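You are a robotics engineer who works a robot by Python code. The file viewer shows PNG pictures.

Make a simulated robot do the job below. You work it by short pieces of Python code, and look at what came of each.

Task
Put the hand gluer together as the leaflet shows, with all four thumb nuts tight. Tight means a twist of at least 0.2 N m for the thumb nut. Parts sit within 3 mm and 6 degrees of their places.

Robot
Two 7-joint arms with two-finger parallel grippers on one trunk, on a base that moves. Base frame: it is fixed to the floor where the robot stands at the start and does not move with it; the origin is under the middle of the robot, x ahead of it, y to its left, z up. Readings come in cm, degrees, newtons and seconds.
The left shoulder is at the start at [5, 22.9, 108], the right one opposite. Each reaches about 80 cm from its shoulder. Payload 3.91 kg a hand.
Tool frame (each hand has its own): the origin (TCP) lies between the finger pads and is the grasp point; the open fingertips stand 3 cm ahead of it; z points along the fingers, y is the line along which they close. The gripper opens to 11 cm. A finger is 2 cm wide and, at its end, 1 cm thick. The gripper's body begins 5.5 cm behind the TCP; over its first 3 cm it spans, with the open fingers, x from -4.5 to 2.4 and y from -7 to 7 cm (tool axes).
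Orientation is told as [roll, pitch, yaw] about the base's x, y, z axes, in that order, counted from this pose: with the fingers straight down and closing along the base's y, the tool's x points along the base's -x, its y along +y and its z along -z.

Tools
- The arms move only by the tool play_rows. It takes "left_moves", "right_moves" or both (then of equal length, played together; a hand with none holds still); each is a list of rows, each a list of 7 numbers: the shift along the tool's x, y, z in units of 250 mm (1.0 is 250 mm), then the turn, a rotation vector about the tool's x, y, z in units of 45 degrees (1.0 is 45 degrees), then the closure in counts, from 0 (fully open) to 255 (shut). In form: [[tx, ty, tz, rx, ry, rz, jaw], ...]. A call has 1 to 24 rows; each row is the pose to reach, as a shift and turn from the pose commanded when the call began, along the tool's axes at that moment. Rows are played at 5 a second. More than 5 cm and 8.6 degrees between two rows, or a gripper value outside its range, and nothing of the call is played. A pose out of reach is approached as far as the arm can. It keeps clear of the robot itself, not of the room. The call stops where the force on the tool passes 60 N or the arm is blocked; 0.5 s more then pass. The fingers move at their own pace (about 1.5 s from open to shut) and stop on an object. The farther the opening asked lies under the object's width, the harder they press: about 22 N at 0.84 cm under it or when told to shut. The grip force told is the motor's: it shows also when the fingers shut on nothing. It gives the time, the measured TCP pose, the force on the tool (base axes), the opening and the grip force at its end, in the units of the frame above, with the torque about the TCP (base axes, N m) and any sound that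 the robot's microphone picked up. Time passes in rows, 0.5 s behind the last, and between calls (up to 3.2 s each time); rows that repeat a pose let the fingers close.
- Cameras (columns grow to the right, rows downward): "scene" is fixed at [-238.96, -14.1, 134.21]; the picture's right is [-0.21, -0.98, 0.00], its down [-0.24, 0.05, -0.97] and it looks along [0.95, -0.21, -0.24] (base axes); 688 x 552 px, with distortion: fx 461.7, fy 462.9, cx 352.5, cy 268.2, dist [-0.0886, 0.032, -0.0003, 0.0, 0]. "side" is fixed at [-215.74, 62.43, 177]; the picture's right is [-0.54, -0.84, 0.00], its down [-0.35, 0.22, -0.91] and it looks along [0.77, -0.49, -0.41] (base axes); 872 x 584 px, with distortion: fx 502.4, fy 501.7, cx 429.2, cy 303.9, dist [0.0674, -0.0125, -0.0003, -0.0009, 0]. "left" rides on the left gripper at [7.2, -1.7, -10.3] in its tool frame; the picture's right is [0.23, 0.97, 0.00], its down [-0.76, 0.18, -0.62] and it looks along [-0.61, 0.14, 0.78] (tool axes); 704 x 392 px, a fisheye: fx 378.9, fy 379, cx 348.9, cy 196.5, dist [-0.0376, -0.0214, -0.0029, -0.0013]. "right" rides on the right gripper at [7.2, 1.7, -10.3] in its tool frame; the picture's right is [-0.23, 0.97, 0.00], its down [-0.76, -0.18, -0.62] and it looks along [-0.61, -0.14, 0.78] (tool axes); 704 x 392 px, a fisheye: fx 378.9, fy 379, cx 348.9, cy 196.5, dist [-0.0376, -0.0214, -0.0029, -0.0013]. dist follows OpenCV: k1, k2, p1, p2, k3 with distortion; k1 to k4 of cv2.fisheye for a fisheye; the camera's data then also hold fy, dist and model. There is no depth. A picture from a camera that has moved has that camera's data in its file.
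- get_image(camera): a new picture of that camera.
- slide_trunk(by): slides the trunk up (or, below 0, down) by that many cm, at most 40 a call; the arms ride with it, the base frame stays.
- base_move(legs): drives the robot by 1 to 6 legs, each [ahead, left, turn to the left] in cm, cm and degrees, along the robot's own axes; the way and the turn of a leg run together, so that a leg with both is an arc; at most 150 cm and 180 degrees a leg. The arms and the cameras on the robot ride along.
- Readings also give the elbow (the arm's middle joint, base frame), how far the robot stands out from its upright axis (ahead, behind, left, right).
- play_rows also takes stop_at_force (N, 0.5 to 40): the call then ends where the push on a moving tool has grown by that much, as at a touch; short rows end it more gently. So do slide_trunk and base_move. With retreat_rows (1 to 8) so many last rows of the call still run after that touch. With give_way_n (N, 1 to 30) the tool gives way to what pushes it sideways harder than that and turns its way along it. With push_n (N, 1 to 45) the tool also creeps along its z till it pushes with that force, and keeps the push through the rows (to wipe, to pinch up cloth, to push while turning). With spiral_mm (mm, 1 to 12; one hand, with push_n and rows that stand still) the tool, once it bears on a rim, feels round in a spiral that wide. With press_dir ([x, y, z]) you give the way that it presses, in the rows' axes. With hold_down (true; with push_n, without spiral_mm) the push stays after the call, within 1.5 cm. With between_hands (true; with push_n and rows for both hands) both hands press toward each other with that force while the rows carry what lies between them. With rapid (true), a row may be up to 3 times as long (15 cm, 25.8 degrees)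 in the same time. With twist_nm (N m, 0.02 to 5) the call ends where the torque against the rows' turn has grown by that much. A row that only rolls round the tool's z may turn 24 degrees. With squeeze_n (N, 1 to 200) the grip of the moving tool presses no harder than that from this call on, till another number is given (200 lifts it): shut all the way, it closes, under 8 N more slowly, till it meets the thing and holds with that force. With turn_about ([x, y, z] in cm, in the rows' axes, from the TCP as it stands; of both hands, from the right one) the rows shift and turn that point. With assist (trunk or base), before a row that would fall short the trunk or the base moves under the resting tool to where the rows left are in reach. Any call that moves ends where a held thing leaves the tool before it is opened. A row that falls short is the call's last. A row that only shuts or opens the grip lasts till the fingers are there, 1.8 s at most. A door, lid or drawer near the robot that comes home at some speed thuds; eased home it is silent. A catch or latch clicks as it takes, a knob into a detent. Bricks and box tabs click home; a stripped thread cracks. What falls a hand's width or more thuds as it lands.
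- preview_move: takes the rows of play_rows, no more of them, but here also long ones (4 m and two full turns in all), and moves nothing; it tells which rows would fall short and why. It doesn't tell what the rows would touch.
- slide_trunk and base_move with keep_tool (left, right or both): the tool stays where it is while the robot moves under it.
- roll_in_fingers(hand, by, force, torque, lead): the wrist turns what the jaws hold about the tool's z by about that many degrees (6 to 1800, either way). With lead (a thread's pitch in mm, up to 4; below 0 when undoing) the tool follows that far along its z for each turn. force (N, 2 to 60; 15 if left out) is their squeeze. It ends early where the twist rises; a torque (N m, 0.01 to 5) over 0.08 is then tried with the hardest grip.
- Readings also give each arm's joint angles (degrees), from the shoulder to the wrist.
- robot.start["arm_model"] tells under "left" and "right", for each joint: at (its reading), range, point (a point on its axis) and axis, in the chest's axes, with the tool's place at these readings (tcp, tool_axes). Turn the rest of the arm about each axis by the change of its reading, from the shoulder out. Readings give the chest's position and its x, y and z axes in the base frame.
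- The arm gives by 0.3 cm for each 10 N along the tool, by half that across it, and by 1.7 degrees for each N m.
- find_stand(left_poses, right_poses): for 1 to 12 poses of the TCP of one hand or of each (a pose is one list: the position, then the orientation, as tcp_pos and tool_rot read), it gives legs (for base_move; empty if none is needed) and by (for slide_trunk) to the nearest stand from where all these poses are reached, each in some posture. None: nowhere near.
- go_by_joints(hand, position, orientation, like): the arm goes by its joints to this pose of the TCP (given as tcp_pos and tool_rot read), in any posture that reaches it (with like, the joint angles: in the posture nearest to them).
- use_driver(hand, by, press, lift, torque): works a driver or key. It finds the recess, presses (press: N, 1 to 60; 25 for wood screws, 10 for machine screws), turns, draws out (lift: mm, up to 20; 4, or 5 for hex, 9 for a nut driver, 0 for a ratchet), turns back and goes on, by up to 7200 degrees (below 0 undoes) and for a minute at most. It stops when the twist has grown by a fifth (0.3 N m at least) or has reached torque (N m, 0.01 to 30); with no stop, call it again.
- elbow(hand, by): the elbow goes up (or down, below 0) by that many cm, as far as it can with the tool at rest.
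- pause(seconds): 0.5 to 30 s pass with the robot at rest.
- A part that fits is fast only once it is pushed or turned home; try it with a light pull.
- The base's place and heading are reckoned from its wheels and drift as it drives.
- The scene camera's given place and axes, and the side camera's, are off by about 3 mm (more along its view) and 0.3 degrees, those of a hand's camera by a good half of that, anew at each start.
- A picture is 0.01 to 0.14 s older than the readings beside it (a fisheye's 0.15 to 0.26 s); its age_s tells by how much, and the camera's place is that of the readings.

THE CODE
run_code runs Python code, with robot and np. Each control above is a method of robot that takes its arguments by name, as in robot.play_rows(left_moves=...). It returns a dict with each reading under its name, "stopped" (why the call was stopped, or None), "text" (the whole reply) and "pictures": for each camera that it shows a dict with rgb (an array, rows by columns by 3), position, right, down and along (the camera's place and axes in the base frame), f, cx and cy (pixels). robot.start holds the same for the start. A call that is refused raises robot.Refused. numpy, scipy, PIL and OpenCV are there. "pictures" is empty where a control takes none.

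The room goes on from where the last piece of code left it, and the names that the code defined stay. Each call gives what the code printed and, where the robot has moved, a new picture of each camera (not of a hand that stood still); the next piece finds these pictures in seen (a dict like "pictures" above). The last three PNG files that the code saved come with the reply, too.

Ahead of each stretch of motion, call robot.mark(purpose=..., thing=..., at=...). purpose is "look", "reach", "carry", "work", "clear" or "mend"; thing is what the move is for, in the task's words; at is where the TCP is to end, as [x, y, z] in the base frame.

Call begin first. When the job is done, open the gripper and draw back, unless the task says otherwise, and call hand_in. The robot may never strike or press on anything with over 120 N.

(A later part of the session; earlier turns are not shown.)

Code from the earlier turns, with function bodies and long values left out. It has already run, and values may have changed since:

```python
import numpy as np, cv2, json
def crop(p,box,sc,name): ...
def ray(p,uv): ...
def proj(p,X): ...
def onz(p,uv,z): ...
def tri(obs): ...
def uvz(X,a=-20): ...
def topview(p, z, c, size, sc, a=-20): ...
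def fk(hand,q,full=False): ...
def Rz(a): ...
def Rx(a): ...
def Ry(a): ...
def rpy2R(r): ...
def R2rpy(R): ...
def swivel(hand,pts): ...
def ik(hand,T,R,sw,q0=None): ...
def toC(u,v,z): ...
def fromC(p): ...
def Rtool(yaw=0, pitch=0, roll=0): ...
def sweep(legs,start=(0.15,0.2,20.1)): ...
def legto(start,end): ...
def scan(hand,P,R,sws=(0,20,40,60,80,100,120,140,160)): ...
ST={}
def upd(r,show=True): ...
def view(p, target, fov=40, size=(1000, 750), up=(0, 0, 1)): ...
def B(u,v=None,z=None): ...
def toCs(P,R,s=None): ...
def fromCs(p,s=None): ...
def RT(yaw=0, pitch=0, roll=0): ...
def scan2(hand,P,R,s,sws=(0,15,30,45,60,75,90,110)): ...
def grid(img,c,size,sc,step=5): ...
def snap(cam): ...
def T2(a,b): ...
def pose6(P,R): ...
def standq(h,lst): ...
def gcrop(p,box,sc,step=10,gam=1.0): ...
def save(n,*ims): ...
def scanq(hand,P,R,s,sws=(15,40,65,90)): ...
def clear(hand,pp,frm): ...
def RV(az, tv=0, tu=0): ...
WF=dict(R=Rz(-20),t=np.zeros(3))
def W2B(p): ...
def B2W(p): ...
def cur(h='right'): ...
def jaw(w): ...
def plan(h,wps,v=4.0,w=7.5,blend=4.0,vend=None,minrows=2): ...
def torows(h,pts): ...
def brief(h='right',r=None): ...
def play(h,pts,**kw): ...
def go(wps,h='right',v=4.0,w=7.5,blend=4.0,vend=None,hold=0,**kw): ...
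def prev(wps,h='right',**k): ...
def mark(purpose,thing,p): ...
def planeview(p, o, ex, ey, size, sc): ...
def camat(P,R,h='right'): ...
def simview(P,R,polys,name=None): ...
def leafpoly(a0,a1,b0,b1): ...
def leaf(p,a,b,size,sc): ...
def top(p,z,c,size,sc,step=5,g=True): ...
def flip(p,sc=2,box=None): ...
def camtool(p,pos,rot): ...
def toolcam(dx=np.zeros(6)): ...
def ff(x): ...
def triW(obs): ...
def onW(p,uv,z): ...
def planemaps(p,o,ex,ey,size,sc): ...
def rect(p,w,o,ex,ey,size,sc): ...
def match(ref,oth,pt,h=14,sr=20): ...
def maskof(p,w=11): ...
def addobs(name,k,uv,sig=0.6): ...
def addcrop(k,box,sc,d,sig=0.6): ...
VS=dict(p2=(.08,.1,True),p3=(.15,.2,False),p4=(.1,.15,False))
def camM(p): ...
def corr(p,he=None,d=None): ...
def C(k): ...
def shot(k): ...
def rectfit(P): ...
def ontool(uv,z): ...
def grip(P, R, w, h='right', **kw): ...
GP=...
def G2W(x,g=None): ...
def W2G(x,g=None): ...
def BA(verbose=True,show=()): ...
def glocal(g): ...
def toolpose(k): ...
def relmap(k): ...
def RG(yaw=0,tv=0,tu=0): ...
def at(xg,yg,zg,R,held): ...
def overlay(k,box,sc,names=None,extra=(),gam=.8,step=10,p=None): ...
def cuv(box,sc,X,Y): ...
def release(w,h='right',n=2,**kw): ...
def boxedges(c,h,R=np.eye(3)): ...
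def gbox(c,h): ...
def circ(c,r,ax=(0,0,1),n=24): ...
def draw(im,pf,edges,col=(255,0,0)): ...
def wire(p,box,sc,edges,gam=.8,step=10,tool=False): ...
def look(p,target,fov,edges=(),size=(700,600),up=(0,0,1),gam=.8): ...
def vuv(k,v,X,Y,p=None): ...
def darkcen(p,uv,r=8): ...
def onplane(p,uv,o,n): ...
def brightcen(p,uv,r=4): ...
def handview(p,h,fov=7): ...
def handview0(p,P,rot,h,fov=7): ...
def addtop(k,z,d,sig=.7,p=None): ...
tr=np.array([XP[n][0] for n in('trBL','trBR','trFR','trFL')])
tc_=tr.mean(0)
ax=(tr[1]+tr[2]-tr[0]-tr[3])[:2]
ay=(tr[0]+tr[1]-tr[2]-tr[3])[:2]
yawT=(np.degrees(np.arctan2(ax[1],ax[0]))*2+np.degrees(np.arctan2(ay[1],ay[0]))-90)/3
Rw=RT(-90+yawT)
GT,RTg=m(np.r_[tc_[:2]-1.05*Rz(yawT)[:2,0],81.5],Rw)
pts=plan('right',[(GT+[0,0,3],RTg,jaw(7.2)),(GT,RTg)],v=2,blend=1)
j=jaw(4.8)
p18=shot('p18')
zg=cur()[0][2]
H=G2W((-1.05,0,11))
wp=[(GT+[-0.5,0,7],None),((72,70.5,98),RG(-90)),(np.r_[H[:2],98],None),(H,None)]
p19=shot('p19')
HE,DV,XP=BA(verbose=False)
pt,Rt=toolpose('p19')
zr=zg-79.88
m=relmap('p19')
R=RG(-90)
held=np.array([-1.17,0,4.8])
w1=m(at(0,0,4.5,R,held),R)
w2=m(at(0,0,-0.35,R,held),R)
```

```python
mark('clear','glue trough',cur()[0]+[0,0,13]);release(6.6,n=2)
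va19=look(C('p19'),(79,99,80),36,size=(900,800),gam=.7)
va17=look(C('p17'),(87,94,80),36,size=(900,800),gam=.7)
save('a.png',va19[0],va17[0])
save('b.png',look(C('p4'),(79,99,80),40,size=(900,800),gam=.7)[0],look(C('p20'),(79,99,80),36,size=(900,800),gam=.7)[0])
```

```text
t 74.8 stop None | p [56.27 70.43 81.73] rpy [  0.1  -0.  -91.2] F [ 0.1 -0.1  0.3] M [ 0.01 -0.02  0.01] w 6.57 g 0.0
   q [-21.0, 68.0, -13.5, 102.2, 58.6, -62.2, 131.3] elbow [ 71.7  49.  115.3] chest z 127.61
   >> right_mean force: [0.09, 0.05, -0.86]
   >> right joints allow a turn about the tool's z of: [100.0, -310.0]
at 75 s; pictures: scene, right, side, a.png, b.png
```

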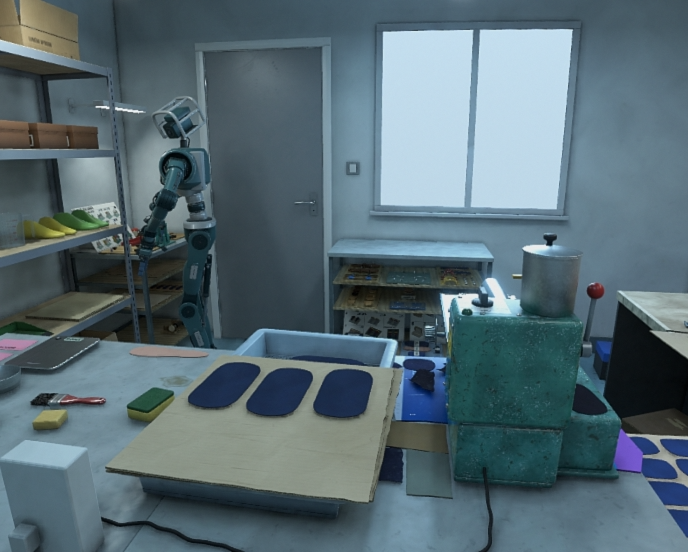

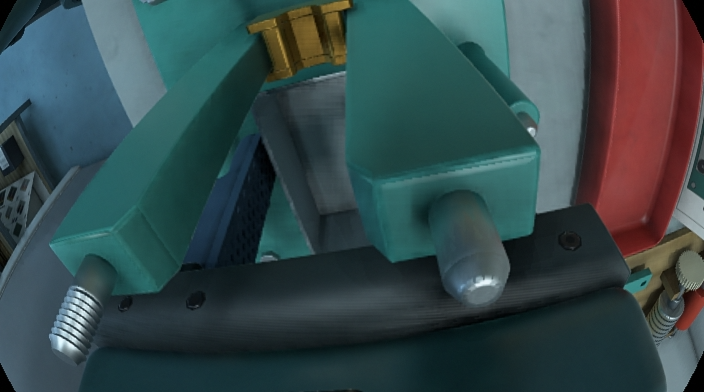

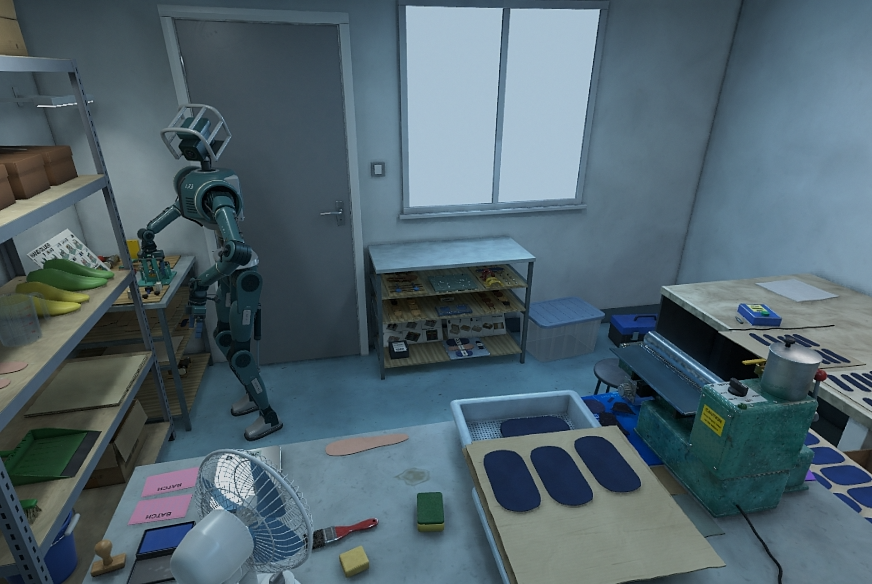

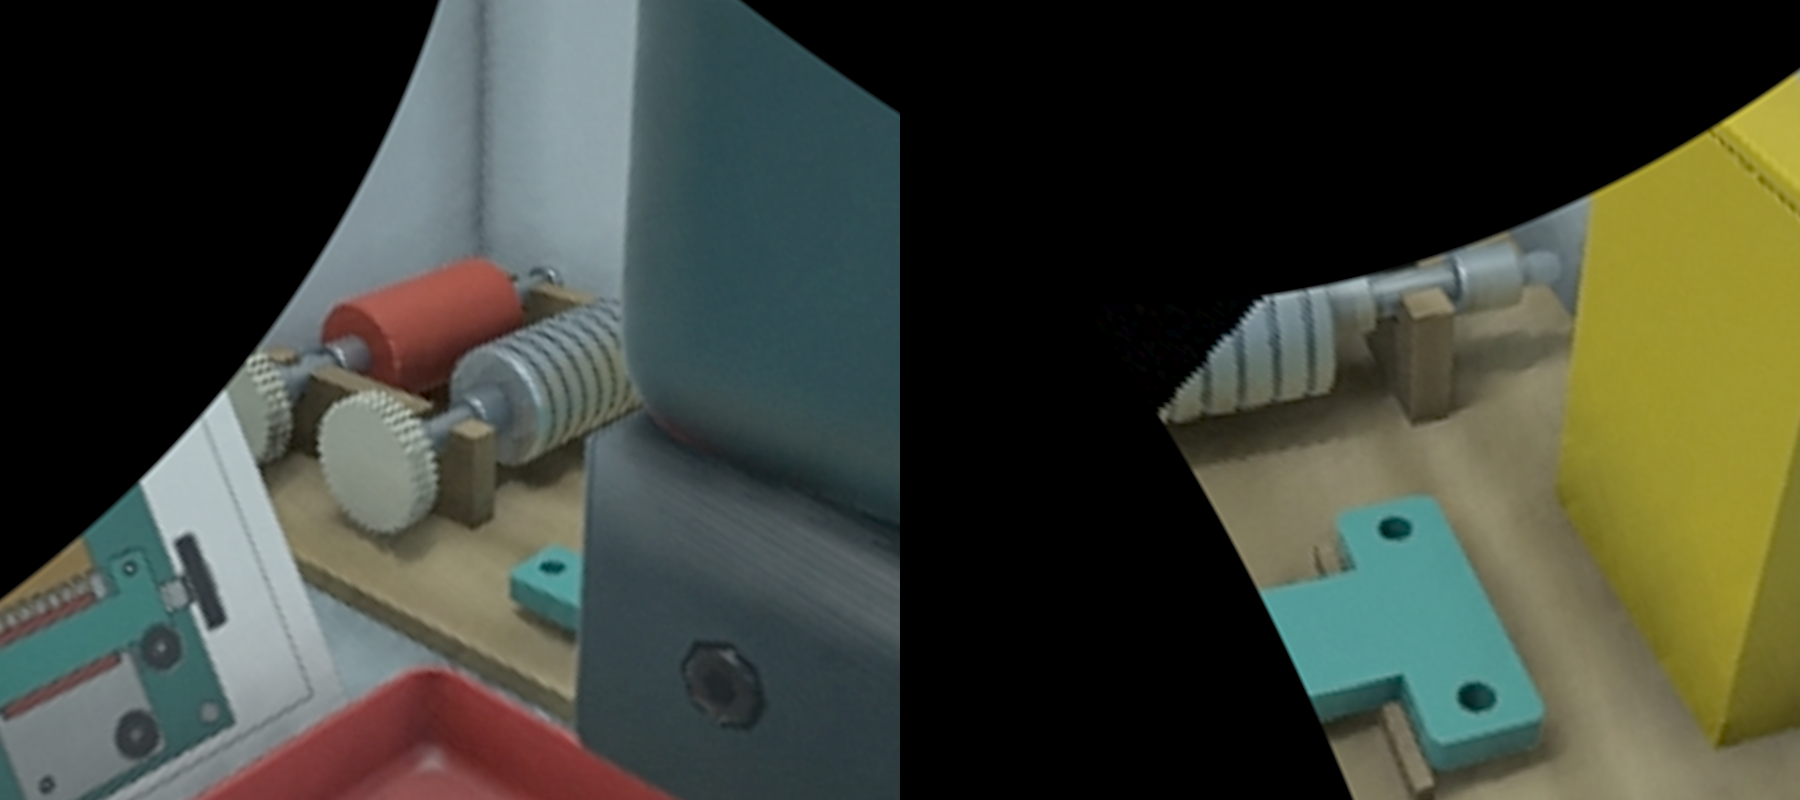

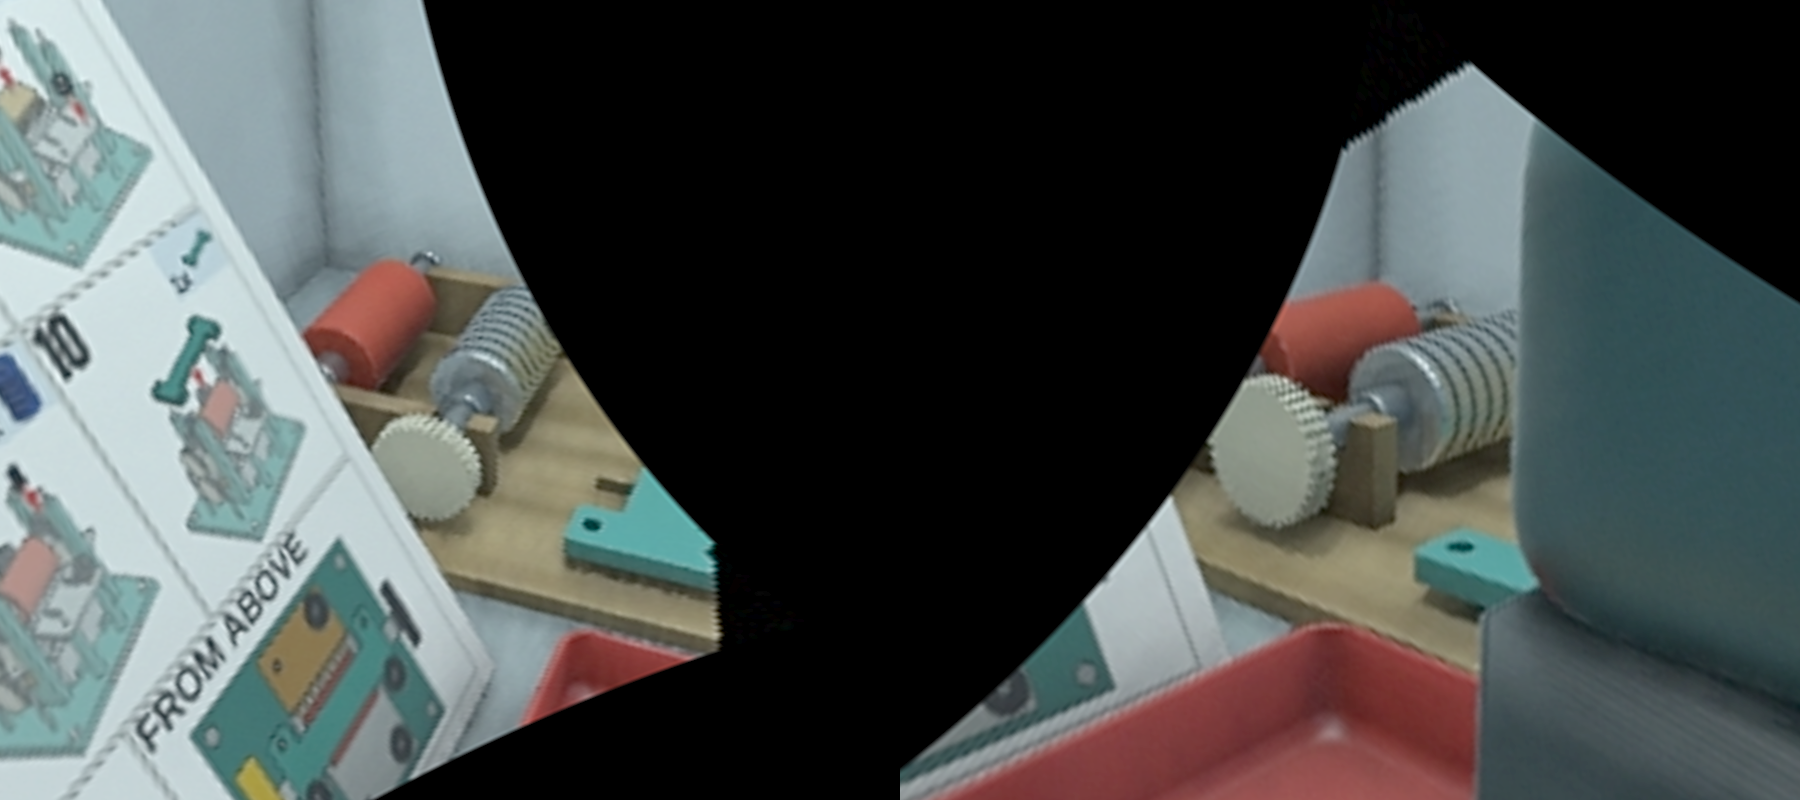

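```python
v19=va19[1];v17=va17[1];v4=look(C('p4'),(79,99,80),40,size=(900,800))[1];v20=look(C('p20'),(79,99,80),36,size=(900,800))[1]
print('gear face',triW([(v19,(366,466)),(v4,(426,473)),(v20,(362,455))]))
print('roller L face',triW([(v19,(490,405)),(v4,(472,396)),(v20,(490,407))]))
print('red L face',triW([(v19,(357,345)),(v4,(339,360))]))
print('red R collar',triW([(v19,(545,279)),(v4,(425,263))]))
print('cradle L front top',triW([(v19,(478,437)),(v4,(487,429)),(v20,(478,428))]))
print('bridge hole BL',triW([(v19,(552,568)),(v4,(592,524)),(v20,(561,547))]))
for n,q in dict(stub=(655,267),collarR=(621,272),collarL=(560,282),colIn=(472,303),bodyR=(430,320)).items(): print(n,onW(v17,q,79.5))
print('bridge holes',onW(v17,(495,527),78.2),onW(v17,(576,696),78.2),'guard foot',onW(v17,(658,498),76.8),onW(v17,(820,748),76.8))
print(ST['chest position'],ST['robot x, y, heading'])
def shoulder(): 
    A=np.array(ST['chest axes']).T;return B2W(np.array(ST['chest position'])+A@[5,-22.9,0])
print('shoulder',shoulder())
```

```text
gear face ([74.55, 98.3, 79.56], [[0.6, -0.4], [-0.4, 0.8], [0.1, -0.6]])
roller L face ([80.34, 98.52, 79.53], [[-1.3, -0.3], [0.5, -0.7], [0.6, 1.1]])
red L face ([80.16, 104.4, 80.1], [[-0.1, 0.1], [0.0, -0.1]])
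red R collar ([91.2, 104.85, 79.51], [[-1.0, 1.7], [0.6, -1.5]])
cradle L front top ([78.07, 97.07, 79.68], [[-1.6, -1.2], [0.9, -0.8], [0.3, 2.2]])
bridge hole BL ([75.55, 92.1, 78.17], [[-0.3, -1.9], [0.4, 0.3], [-0.1, 1.6]])
stub [93.56 97.99 79.5 ]
collarR [92.68 98.04 79.5 ]
collarL [91.12 98.1  79.5 ]
colIn [88.83 97.91 79.5 ]
bodyR [87.68 97.56 79.5 ]
bridge holes [87.28 91.88 78.2 ] [87.19 87.29 78.2 ] guard foot [91.6 93.  76.8] [91.56 85.78 76.8 ]
[33.0, 17.8, 127.61] [32.79, 17.87, 91.6]
shoulder [ 44.37  41.1  127.61]
at 75 s; pictures: none, as the robot has not moved
```

```python
def RR(tv,tu,yaw=None):
    # closing line square to a roller axis along u; lean tu along the axis, then roll tv about it
    return Rz(GP['yaw'] if yaw is None else yaw)@Rx(tv)@Ry(-tu)@RT(-90)
A1=np.array([84.0,98.2,79.55]);Rr1=RR(35,12)
hov=A1-Rr1[:,2]*9.5;print(hov,A1-Rr1[:,2]*21.4)
p,R=cur()
wp=[(p+[0,0,15.5],R),((68,80,101),RR(15,6),jaw(5.6)),(hov+[0,0,19],Rr1,jaw(5.2))]
prev(wp)
mark('reach','glue roller',A1-Rr1[:,2]*2.3)
r=go(wp,blend=4)
if not r['stopped']:
    r=upd(robot.slide_trunk(by=-19),False);brief('right',r)
    upd(robot.pause(seconds=0.5),False)
p21=shot('p21')
save('a.png',top(p21,79.55,(83,98),(24,18),55,2))
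```

```text
[81.91 92.91 87.16] [79.29 86.29 96.7 ]
15 rows: every row is in reach
t 78.4 stop None | p [ 81.81  92.99 106.34] rpy [ 35.8  -9.9 -98.1] F [-0.5  0.3  0.1] M [ 0.02 -0.02  0.01] w 5.19 g 0.1
   q [-32.9, 84.3, 28.3, 65.9, 74.5, -48.7, 95.2] elbow [ 72.8  52.9 125.1] chest z 127.56
   >> right joints allow a turn about the tool's z of: [160.0, -260.0]
t 81.4 stop None | p [81.84 92.85 87.23] rpy [ 35.8  -9.9 -98.1] F [ 0.2 -0.3 -0.2] M [-0.01  0.03 -0.01] w 5.19 g 0.1
   q [-35.7, 84.7, 30.2, 66.0, 75.2, -48.1, 95.4] elbow [ 73.2  53.1 106.6] chest z 108.79
p21 cam in tool [  7.15   1.94 -10.49] rot [ 0.15 -0.   -0.04]
at 82 s; pictures: scene, right, left, side, a.png
```

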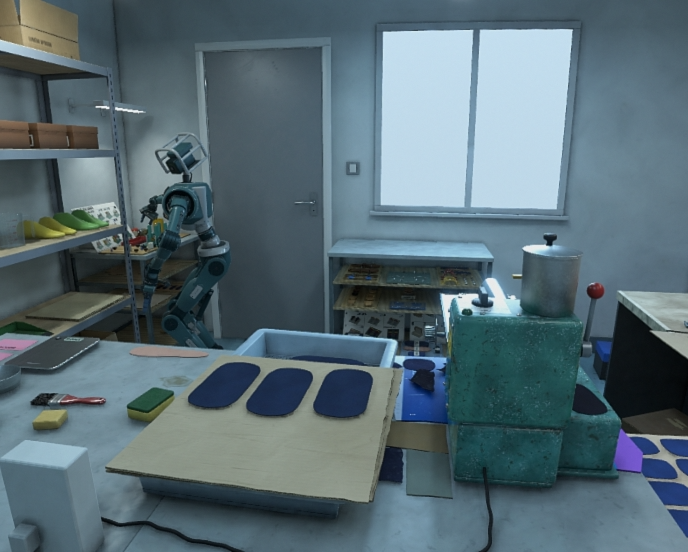

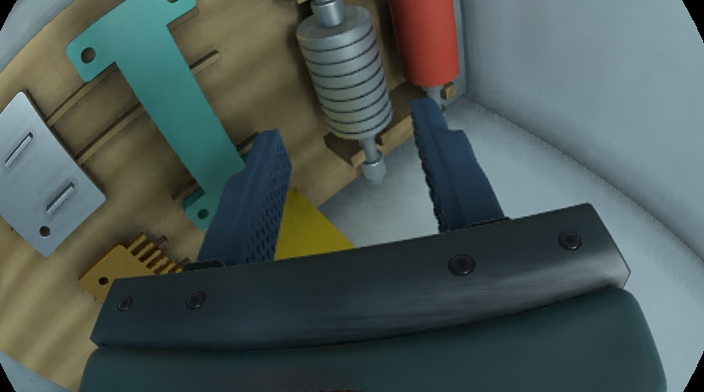

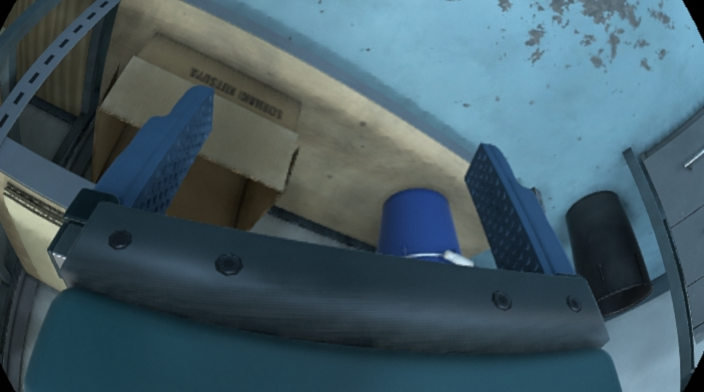

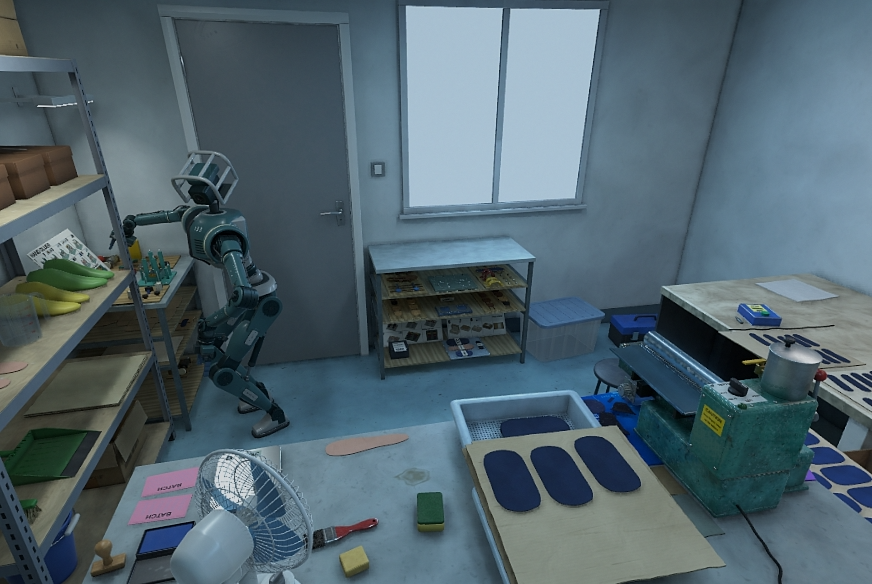

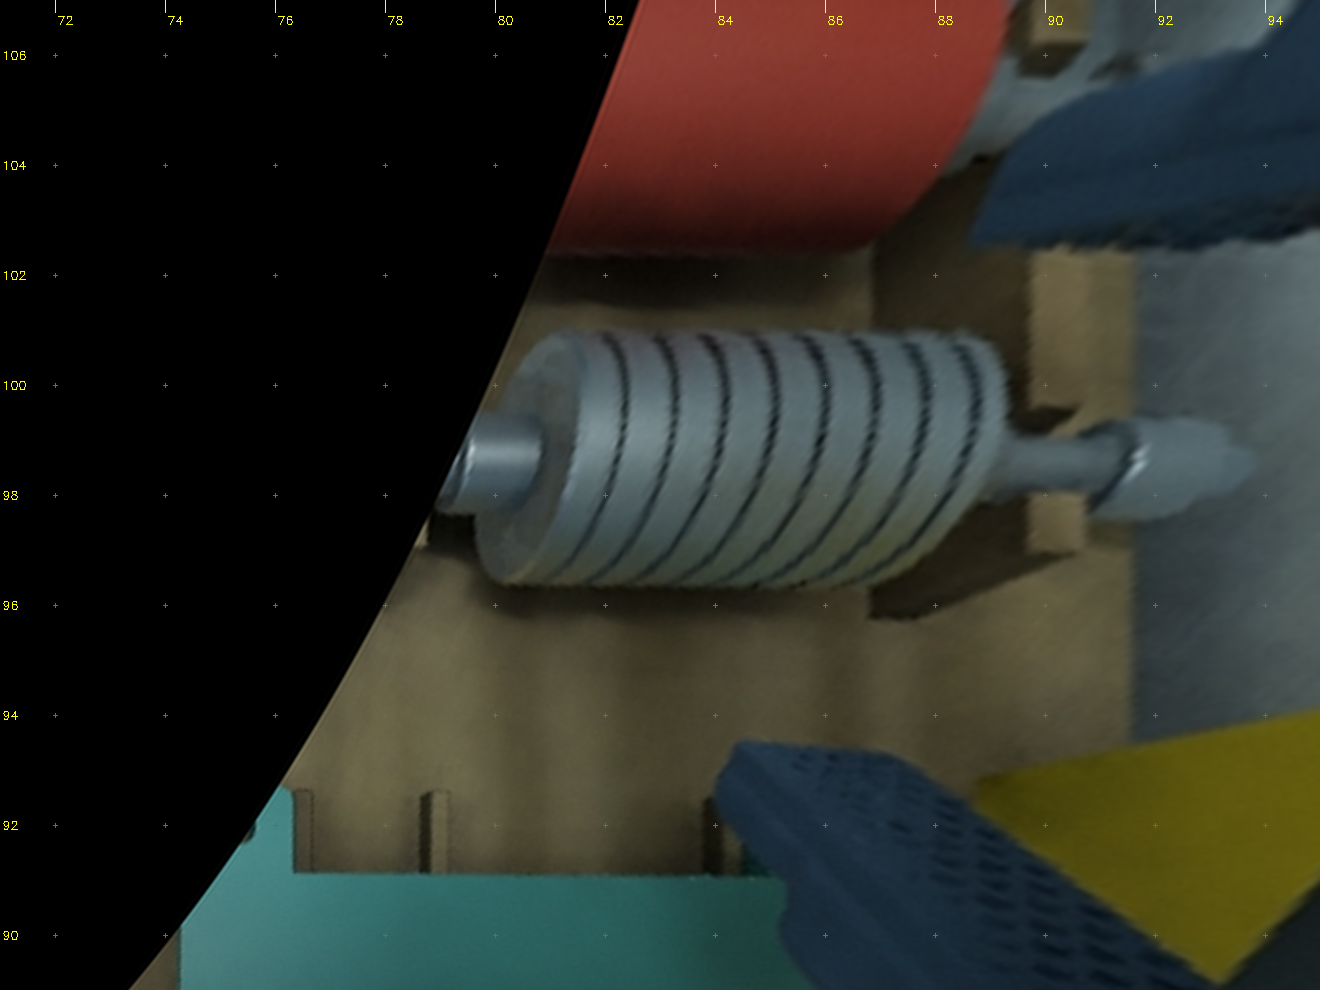

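```python
def cyl(c,ax,x0,x1,r,cam=None):
    c=np.array(c,float);ax=np.array(ax,float);e=circ(c+ax*x0,r,ax)+circ(c+ax*x1,r,ax)
    if cam is not None:
        d=np.array(cam)-c;d=d-ax*(d@ax);L=np.linalg.norm(d);d/=L;n=np.cross(ax,d);s=r/L
        for sg in(-1,1):
            o=r*(s*d+sg*np.sqrt(1-s*s)*n);e.append((c+ax*x0+o,c+ax*x1+o))
    return e
PROF1=[(-3.7,3.7,1.9),(-4.75,4.75,.75),(-6.9,6.9,.45),(6.9,8.5,.75),(8.5,9.8,.4),(-9.45,-8.45,2.15),(-8.45,-6.9,.75)]
def roller(c,ax,cam,prof=PROF1): return sum([cyl(c,ax,*q,cam) for q in prof],[])
A1=np.array([84.1,98.4,79.55]);ax=Rz(-1.0)[:,0]
def cw(k): return B2W(C(k)['position'])
save('a.png',wire(C('p21'),(280,0,480,200),6,roller(A1,ax,cw('p21'))))
save('b.png',look(C('p19'),(81,98,80),26,roller(A1,ax,cw('p19')),size=(900,700))[0],look(C('p17'),(89,97,80),22,roller(A1,ax,cw('p17')),size=(900,700))[0])
```

```text
at 82 s; pictures: a.png, b.png
```

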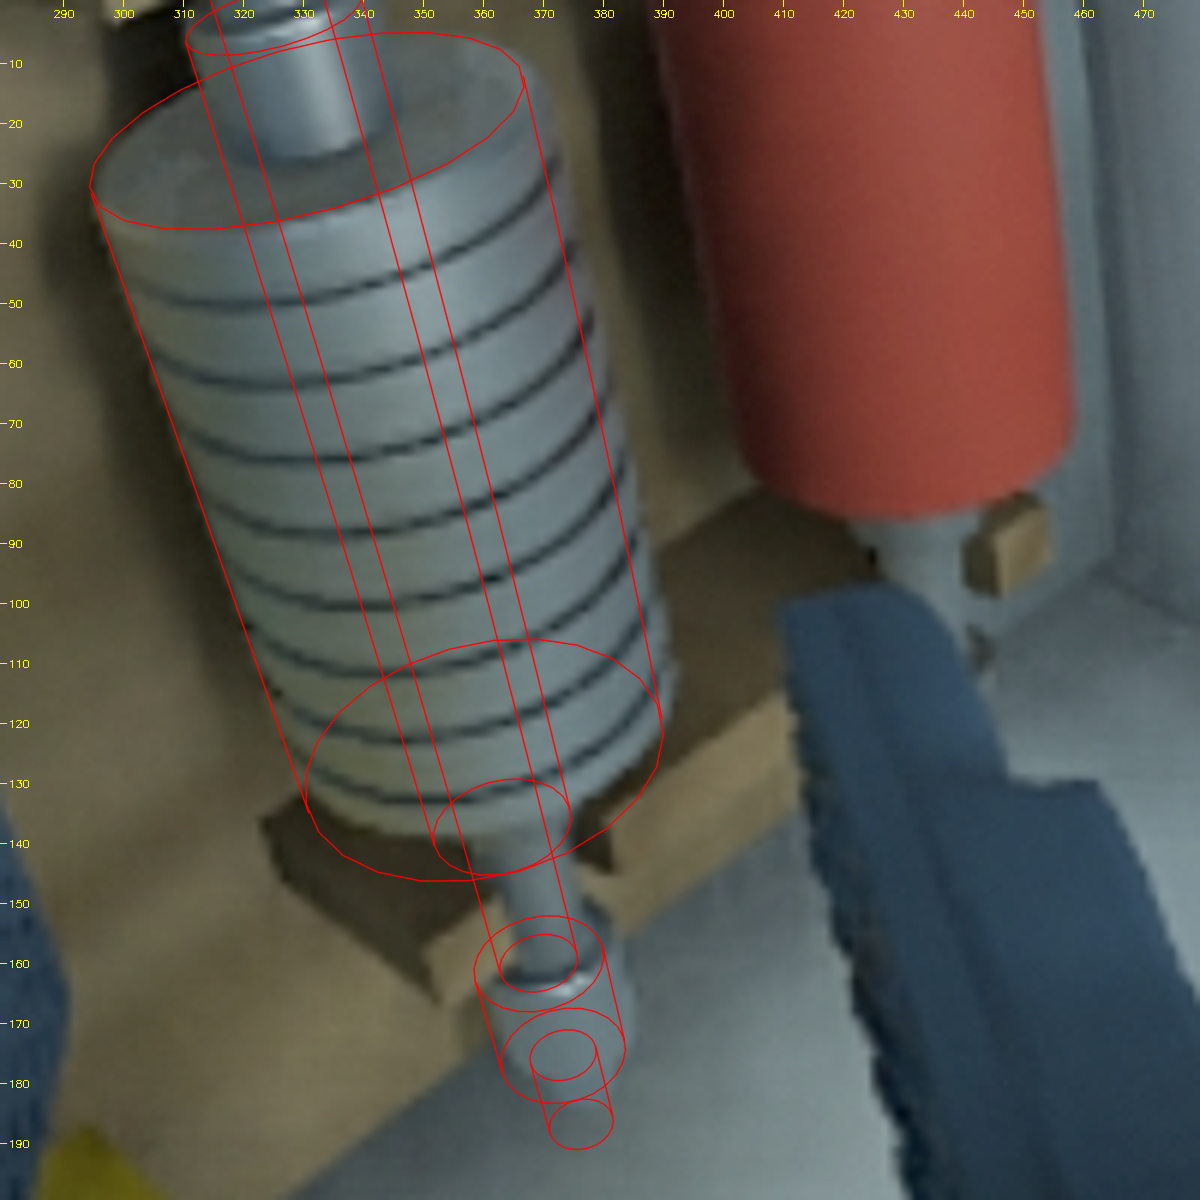

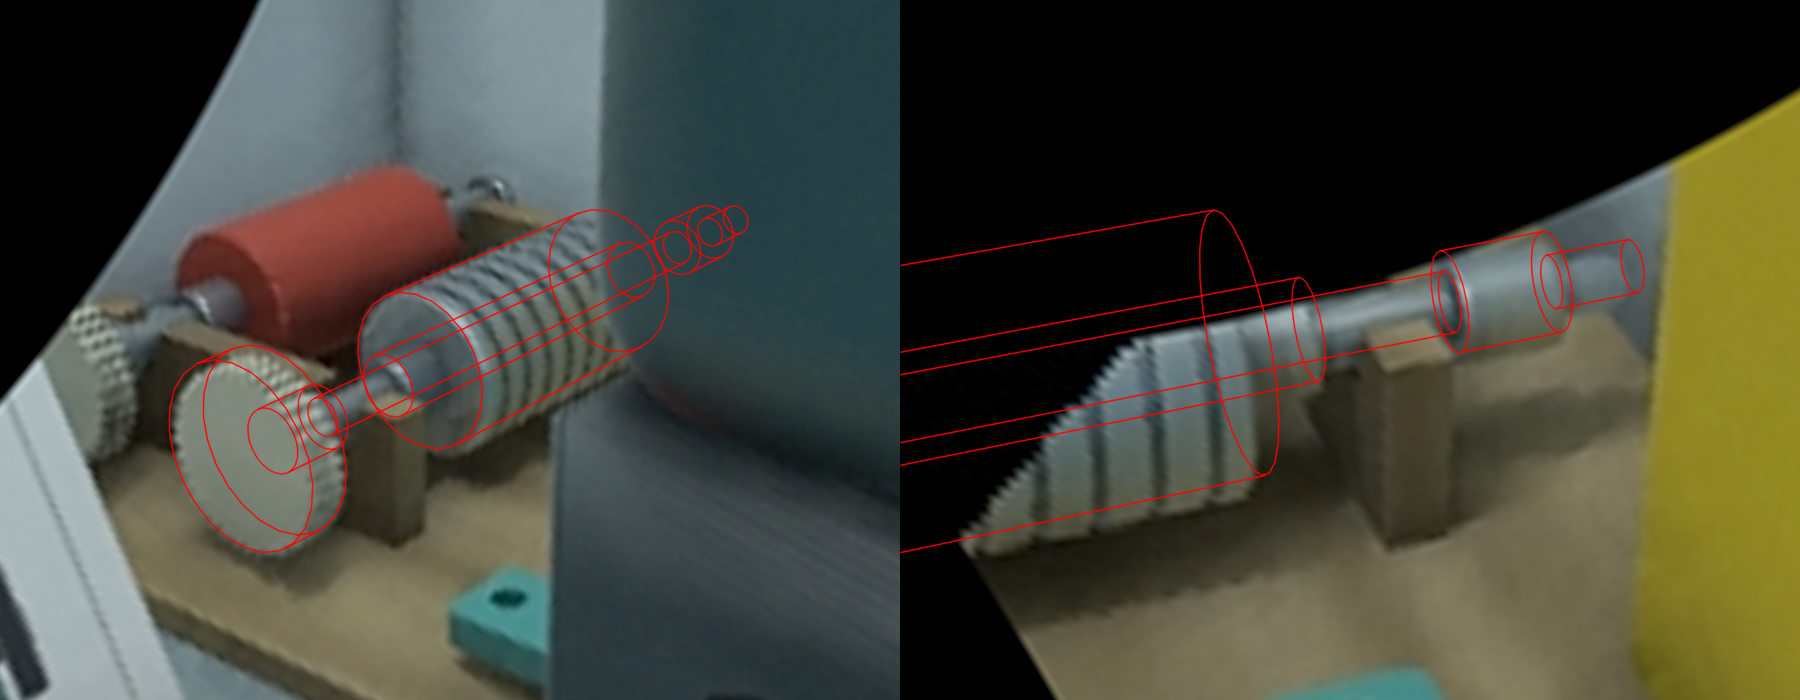

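```python
PROF1=[(-3.5,3.5,2.0),(-4.65,4.65,.75),(-7,7,.45),(7,8.6,.78),(8.6,9.75,.42),(-9.45,-8.45,2.15),(-8.45,-7,.75)]
A1=np.array([84.0,98.47,79.47]);Rr1=RR(30,12)
m=relmap('p21');G1,Rg=m(A1-Rr1[:,2]*2.3,Rr1)
wp=[(G1-Rg[:,2]*4,Rg,jaw(4.85)),(G1,Rg)];prev(wp)
mark('reach','glue roller',G1)
r=go(wp,v=1.6,vend=.7,blend=1,stop_at_force=6)
p22=shot('p22')
save('a.png',wire(p22,(240,0,480,260),4.5,roller(A1,ax,cw('p22'),PROF1)))
```

```text
4 rows: right hand would fall short: row 3, 4 (row 3: joint 1 at its end (1 is at the shoulder); short by 1.4 cm and 0.0 degrees; another posture of the arm reaches the last pose; with assist the robot looks for a place from which the rows are in reach)
t 84.8 stop None | p [83.15 96.31 82.95] rpy [ 30.5 -10.4 -97.3] F [0.6 0.  0.5] M [ 0.02 -0.    0.01] w 4.78 g 0.0
   q [-67.2, 115.6, 0.9, 42.1, 159.6, -28.5, 63.2] elbow [ 65.7  63.6 112. ] chest z 108.81
   >> right hand out of reach, approached as far as the arm can: row 7 (row 7: joint 1 at its end (1 is at the shoulder); short by 0.6 cm and 0.0 degrees)
   >> right joints allow a turn about the tool's z of: [110.0, -240.0]
p22 cam in tool [  7.35   1.75 -10.28] rot [-0.09 -0.01  0.1 ]
at 85 s; pictures: scene, right, side, a.png
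```

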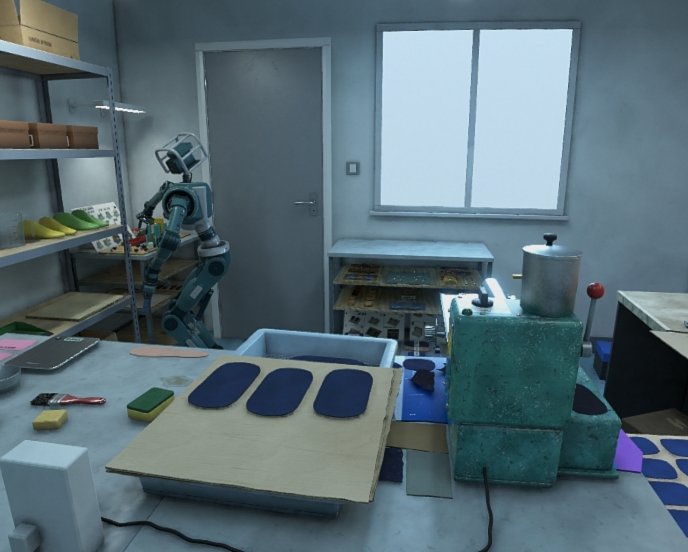

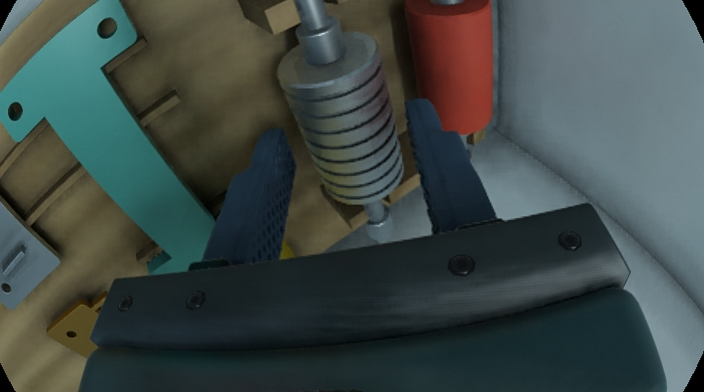

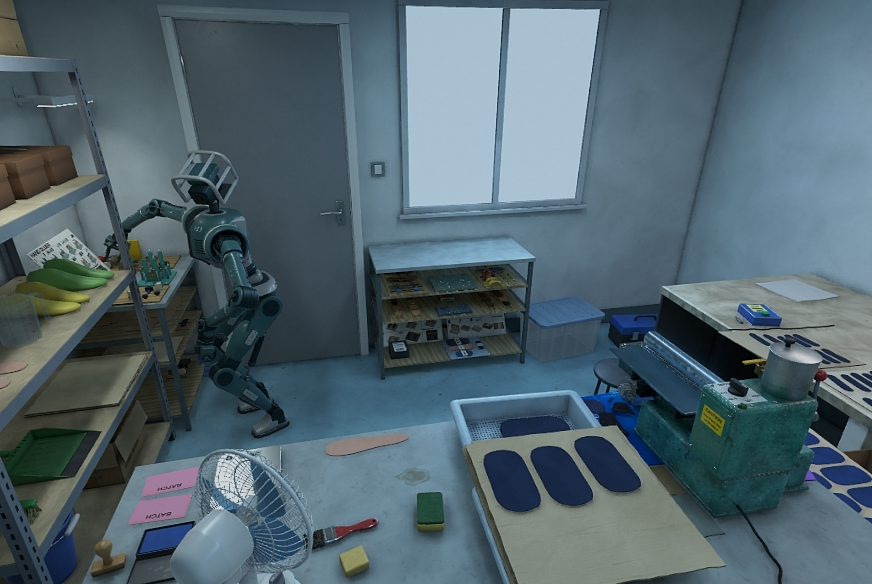

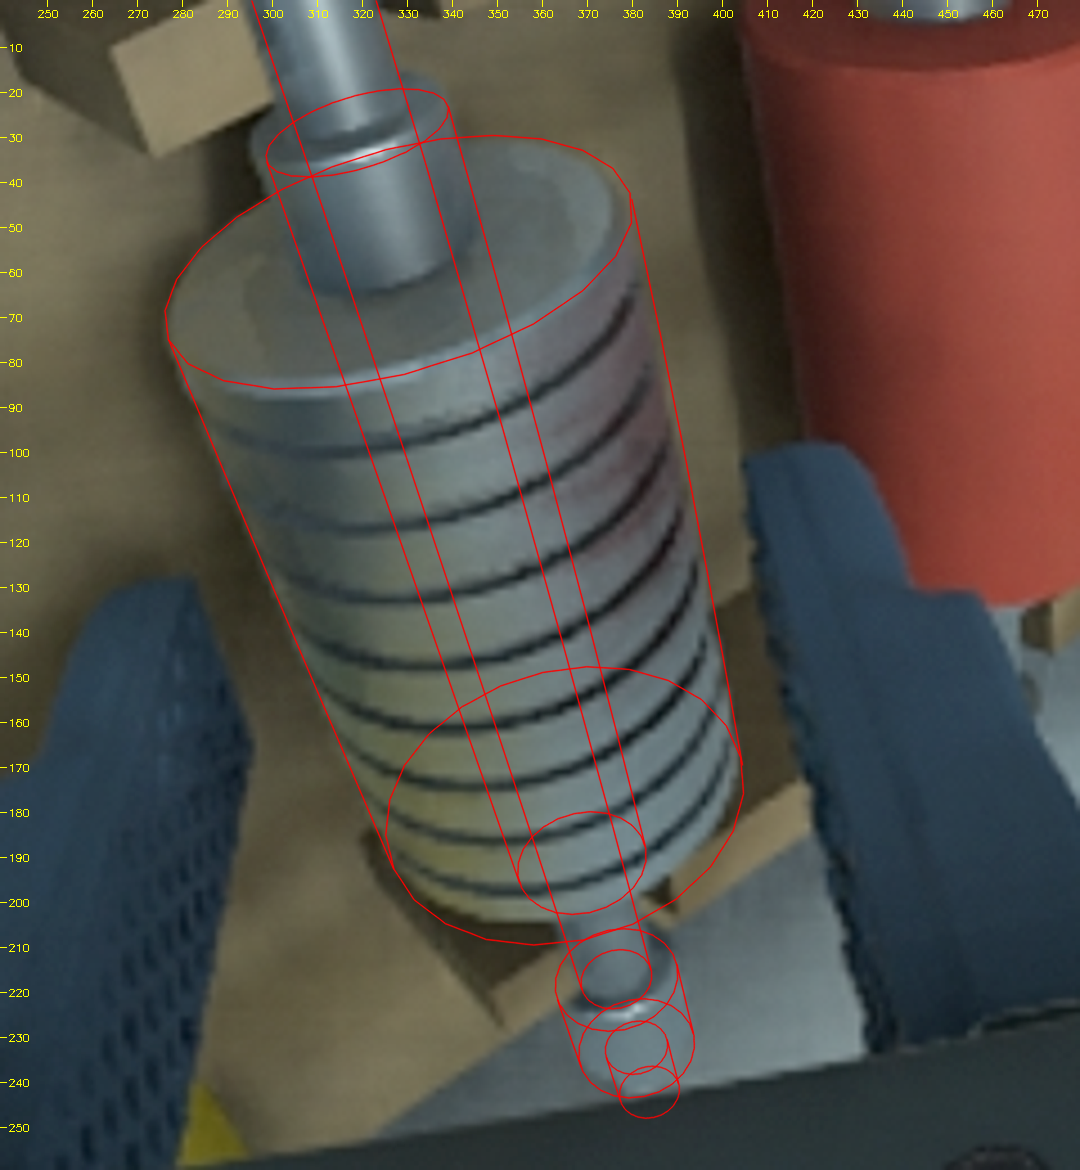

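```python
def okprev(wps,h='right',**k):
    pts=plan(h,wps,**k);st=int(np.ceil(len(pts)/24));pts=pts[::-1][::st][::-1]
    t=robot.preview_move(**{h+'_moves':torows(h,pts)})['text'];print(len(pts),'rows:',t);return 'every row is in reach' in t
mark('mend','glue roller',cur()[0])
r=upd(robot.elbow(hand='right',by=-10),False);brief('right',r)
okprev([(G1,Rg)],v=.7)
```

```text
t 85.2 stop None | p [83.1  96.3  82.95] rpy [ 30.5 -10.4 -97.3] F [-0.1 -0.4 -1.1] M [ 0.01  0.03 -0.02] w 4.78 g 0.0
   q [-67.2, 115.6, 0.9, 42.2, 159.4, -28.6, 63.3] elbow [ 65.7  63.6 112. ] chest z 108.81
   >> right hand out of reach, approached as far as the arm can: row 1
5 rows: right hand would fall short: row 2, 3, 4, 5 (row 2: joint 1, 5 at its end (1 is at the shoulder); short by 0.8 cm and 0.0 degrees; another posture of the arm reaches the last pose; with assist the robot looks for a place from which the rows are in reach)
at 85 s; pictures: scene, side
```

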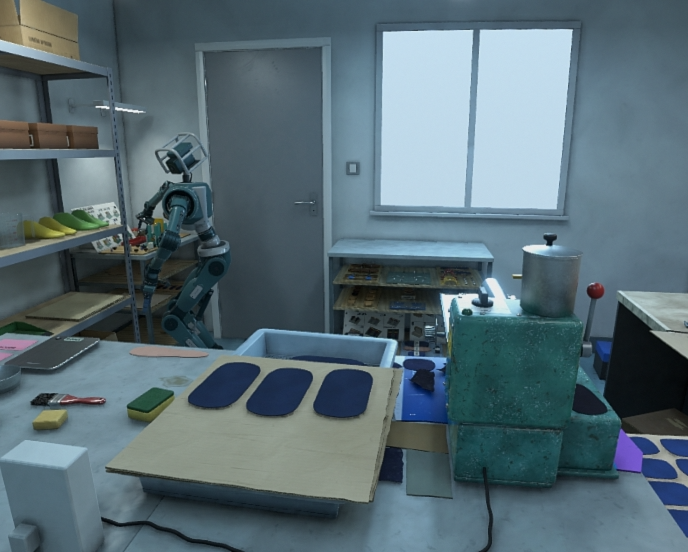

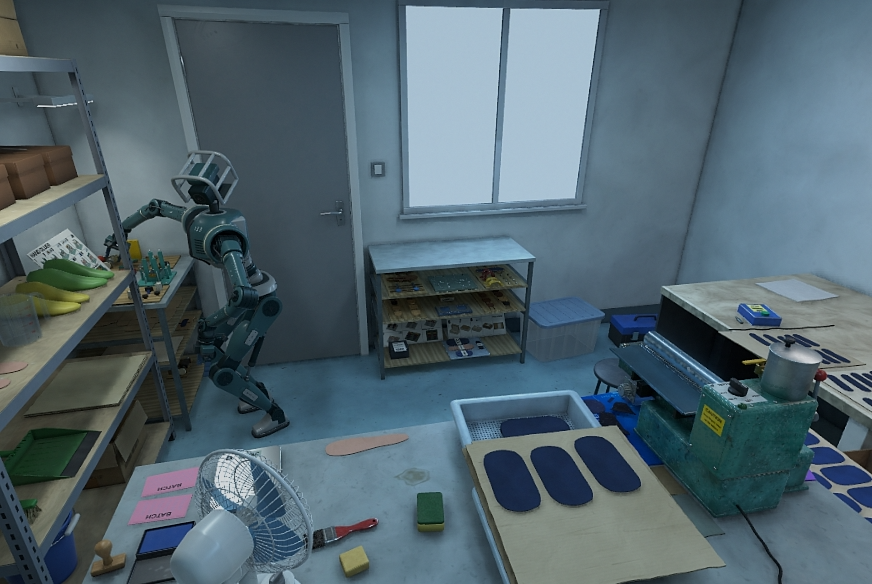

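```python
def toChest(P,R,dz=0):
    A=np.array(ST['chest axes']).T;return A.T@(W2B(P)-np.array(ST['chest position'])-[0,0,dz]),A.T@WF['R']@R
def fromChest(p,dz=0):
    A=np.array(ST['chest axes']).T;return B2W(A@p+np.array(ST['chest position'])+[0,0,dz])
q=np.array(ST['right_joint angles']);print(swivel('right',fk('right',q,True)[2]))
for dz in(0,-3,-6,-9):
    T,Rc=toChest(G1,Rg,dz)
    for sw in(120,135,150,165,178):
        qq,e,s,pp=ik('right',T,Rc,sw,q);print(dz,sw,np.round(qq),round(e,2),round(s),fromChest(pp[3],dz))
```

```text
158.31987729906265
0 120 [-66. 113.   4.  46. 151. -25.  68.] 1.71 154 [ 66.21  62.92 112.05]
0 135 [-66. 114.   2.  46. 153. -25.  67.] 1.7 156 [ 66.02  63.09 112.15]
0 150 [-66. 115.   1.  46. 156. -25.  66.] 1.7 157 [ 65.82  63.26 112.25]
0 165 [-66. 115.  -1.  46. 159. -25.  64.] 1.7 159 [ 65.63  63.43 112.35]
0 178 [-66. 116.  -2.  46. 161. -24.  63.] 1.7 160 [ 65.46  63.58 112.44]
-3 120 [-66. 112.  11.  41. 143. -32.  70.] 0.55 147 [ 66.53  62.6  108.9 ]
-3 135 [-66. 113.   7.  41. 148. -31.  68.] 0.48 150 [ 66.11  63.   109.11]
-3 150 [-66. 115.   3.  41. 156. -31.  65.] 0.44 155 [ 65.59  63.47 109.38]
-3 165 [-66. 117.  -2.  41. 164. -30.  61.] 0.44 161 [ 64.99  63.97 109.68]
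-3 178 [-66. 117.  -2.  41. 164. -30.  61.] 0.44 161 [ 64.98  63.99 109.69]
-6 120 [-66. 107.  29.  40. 122. -40.  76.] 0.07 128 [ 67.83  61.25 105.36]
-6 135 [-64. 110.  20.  40. 130. -38.  74.] 0.0 135 [ 67.29  61.78 106.01]
-6 150 [-61. 114.   4.  40. 149. -35.  67.] 0.0 150 [ 65.95  62.94 107.36]
-6 165 [-61. 118.  -6.  40. 164. -33.  61.] 0.01 161 [ 64.82  63.86 108.02]
-6 178 [-61. 118.  -6.  40. 164. -33.  61.] 0.02 161 [ 64.81  63.86 108.04]
-9 120 [-61. 106.  33.  41. 113. -45.  78.] 0.0 120 [ 68.39  60.48 102.96]
-9 135 [-55. 111.  12.  41. 130. -41.  74.] 0.0 135 [ 67.31  61.4  104.8 ]
-9 150 [-53. 116.  -3.  41. 149. -37.  68.] 0.0 150 [ 65.87  62.55 106.21]
-9 165 [-54. 120. -12.  41. 164. -36.  62.] 0.01 161 [ 64.67  63.48 106.91]
-9 178 [-54. 120. -12.  41. 164. -36.  62.] 0.02 161 [ 64.66  63.48 106.92]
at 85 s; pictures: none, as the robot has not moved
```

```python
mark('mend','glue roller',cur()[0])
r=upd(robot.slide_trunk(by=-8,keep_tool='right'),False);brief('right',r)
if okprev([(G1,Rg)],v=.7):
    mark('reach','glue roller',G1)
    r=go([(G1,Rg)],v=.6,stop_at_force=6,hold=1)
p23=shot('p23');print(G1)
save('a.png',wire(p23,(240,0,480,260),4.5,roller(A1,ax,cw('p23'),PROF1)))
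```

```text
t 87.1 stop None | p [83.11 96.28 82.99] rpy [ 30.5 -10.4 -97.3] F [ 0.4 -0.3  0.8] M [ 0.02  0.02 -0.02] w 4.78 g 0.0
   q [-46.7, 118.5, -13.6, 46.9, 155.2, -34.5, 66.7] elbow [ 65.2  62.1 109.3] chest z 100.84
5 rows: every row is in reach
t 89.0 stop stopped in row 7 (right hand): the force on the tool changed by as much as was asked; the commanded pose now lies on the row's line, as far along as the tool got | p [83.42 97.08 81.37] rpy [ 30.5 -10.4 -97.3] F [-0.3  0.1  2.2] M [-0.08  0.01  0.  ] w 4.79 g 0.1
   q [-54.3, 114.8, 0.4, 41.6, 145.4, -37.2, 69.5] elbow [ 66.3  62.5 106.6] chest z 100.39
   >> right joints allow a turn about the tool's z of: [110.0, -250.0]
   >> stopped in row 7 (right hand): the force on the tool changed by as much as was asked; the commanded pose now lies on the row's line, as far along as the tool got
p23 cam in tool [  7.27   1.66 -10.3 ] rot [0.05 0.06 0.15]
[83.44 97.17 81.2 ]
at 89 s; pictures: scene, right, left, side, a.png
```

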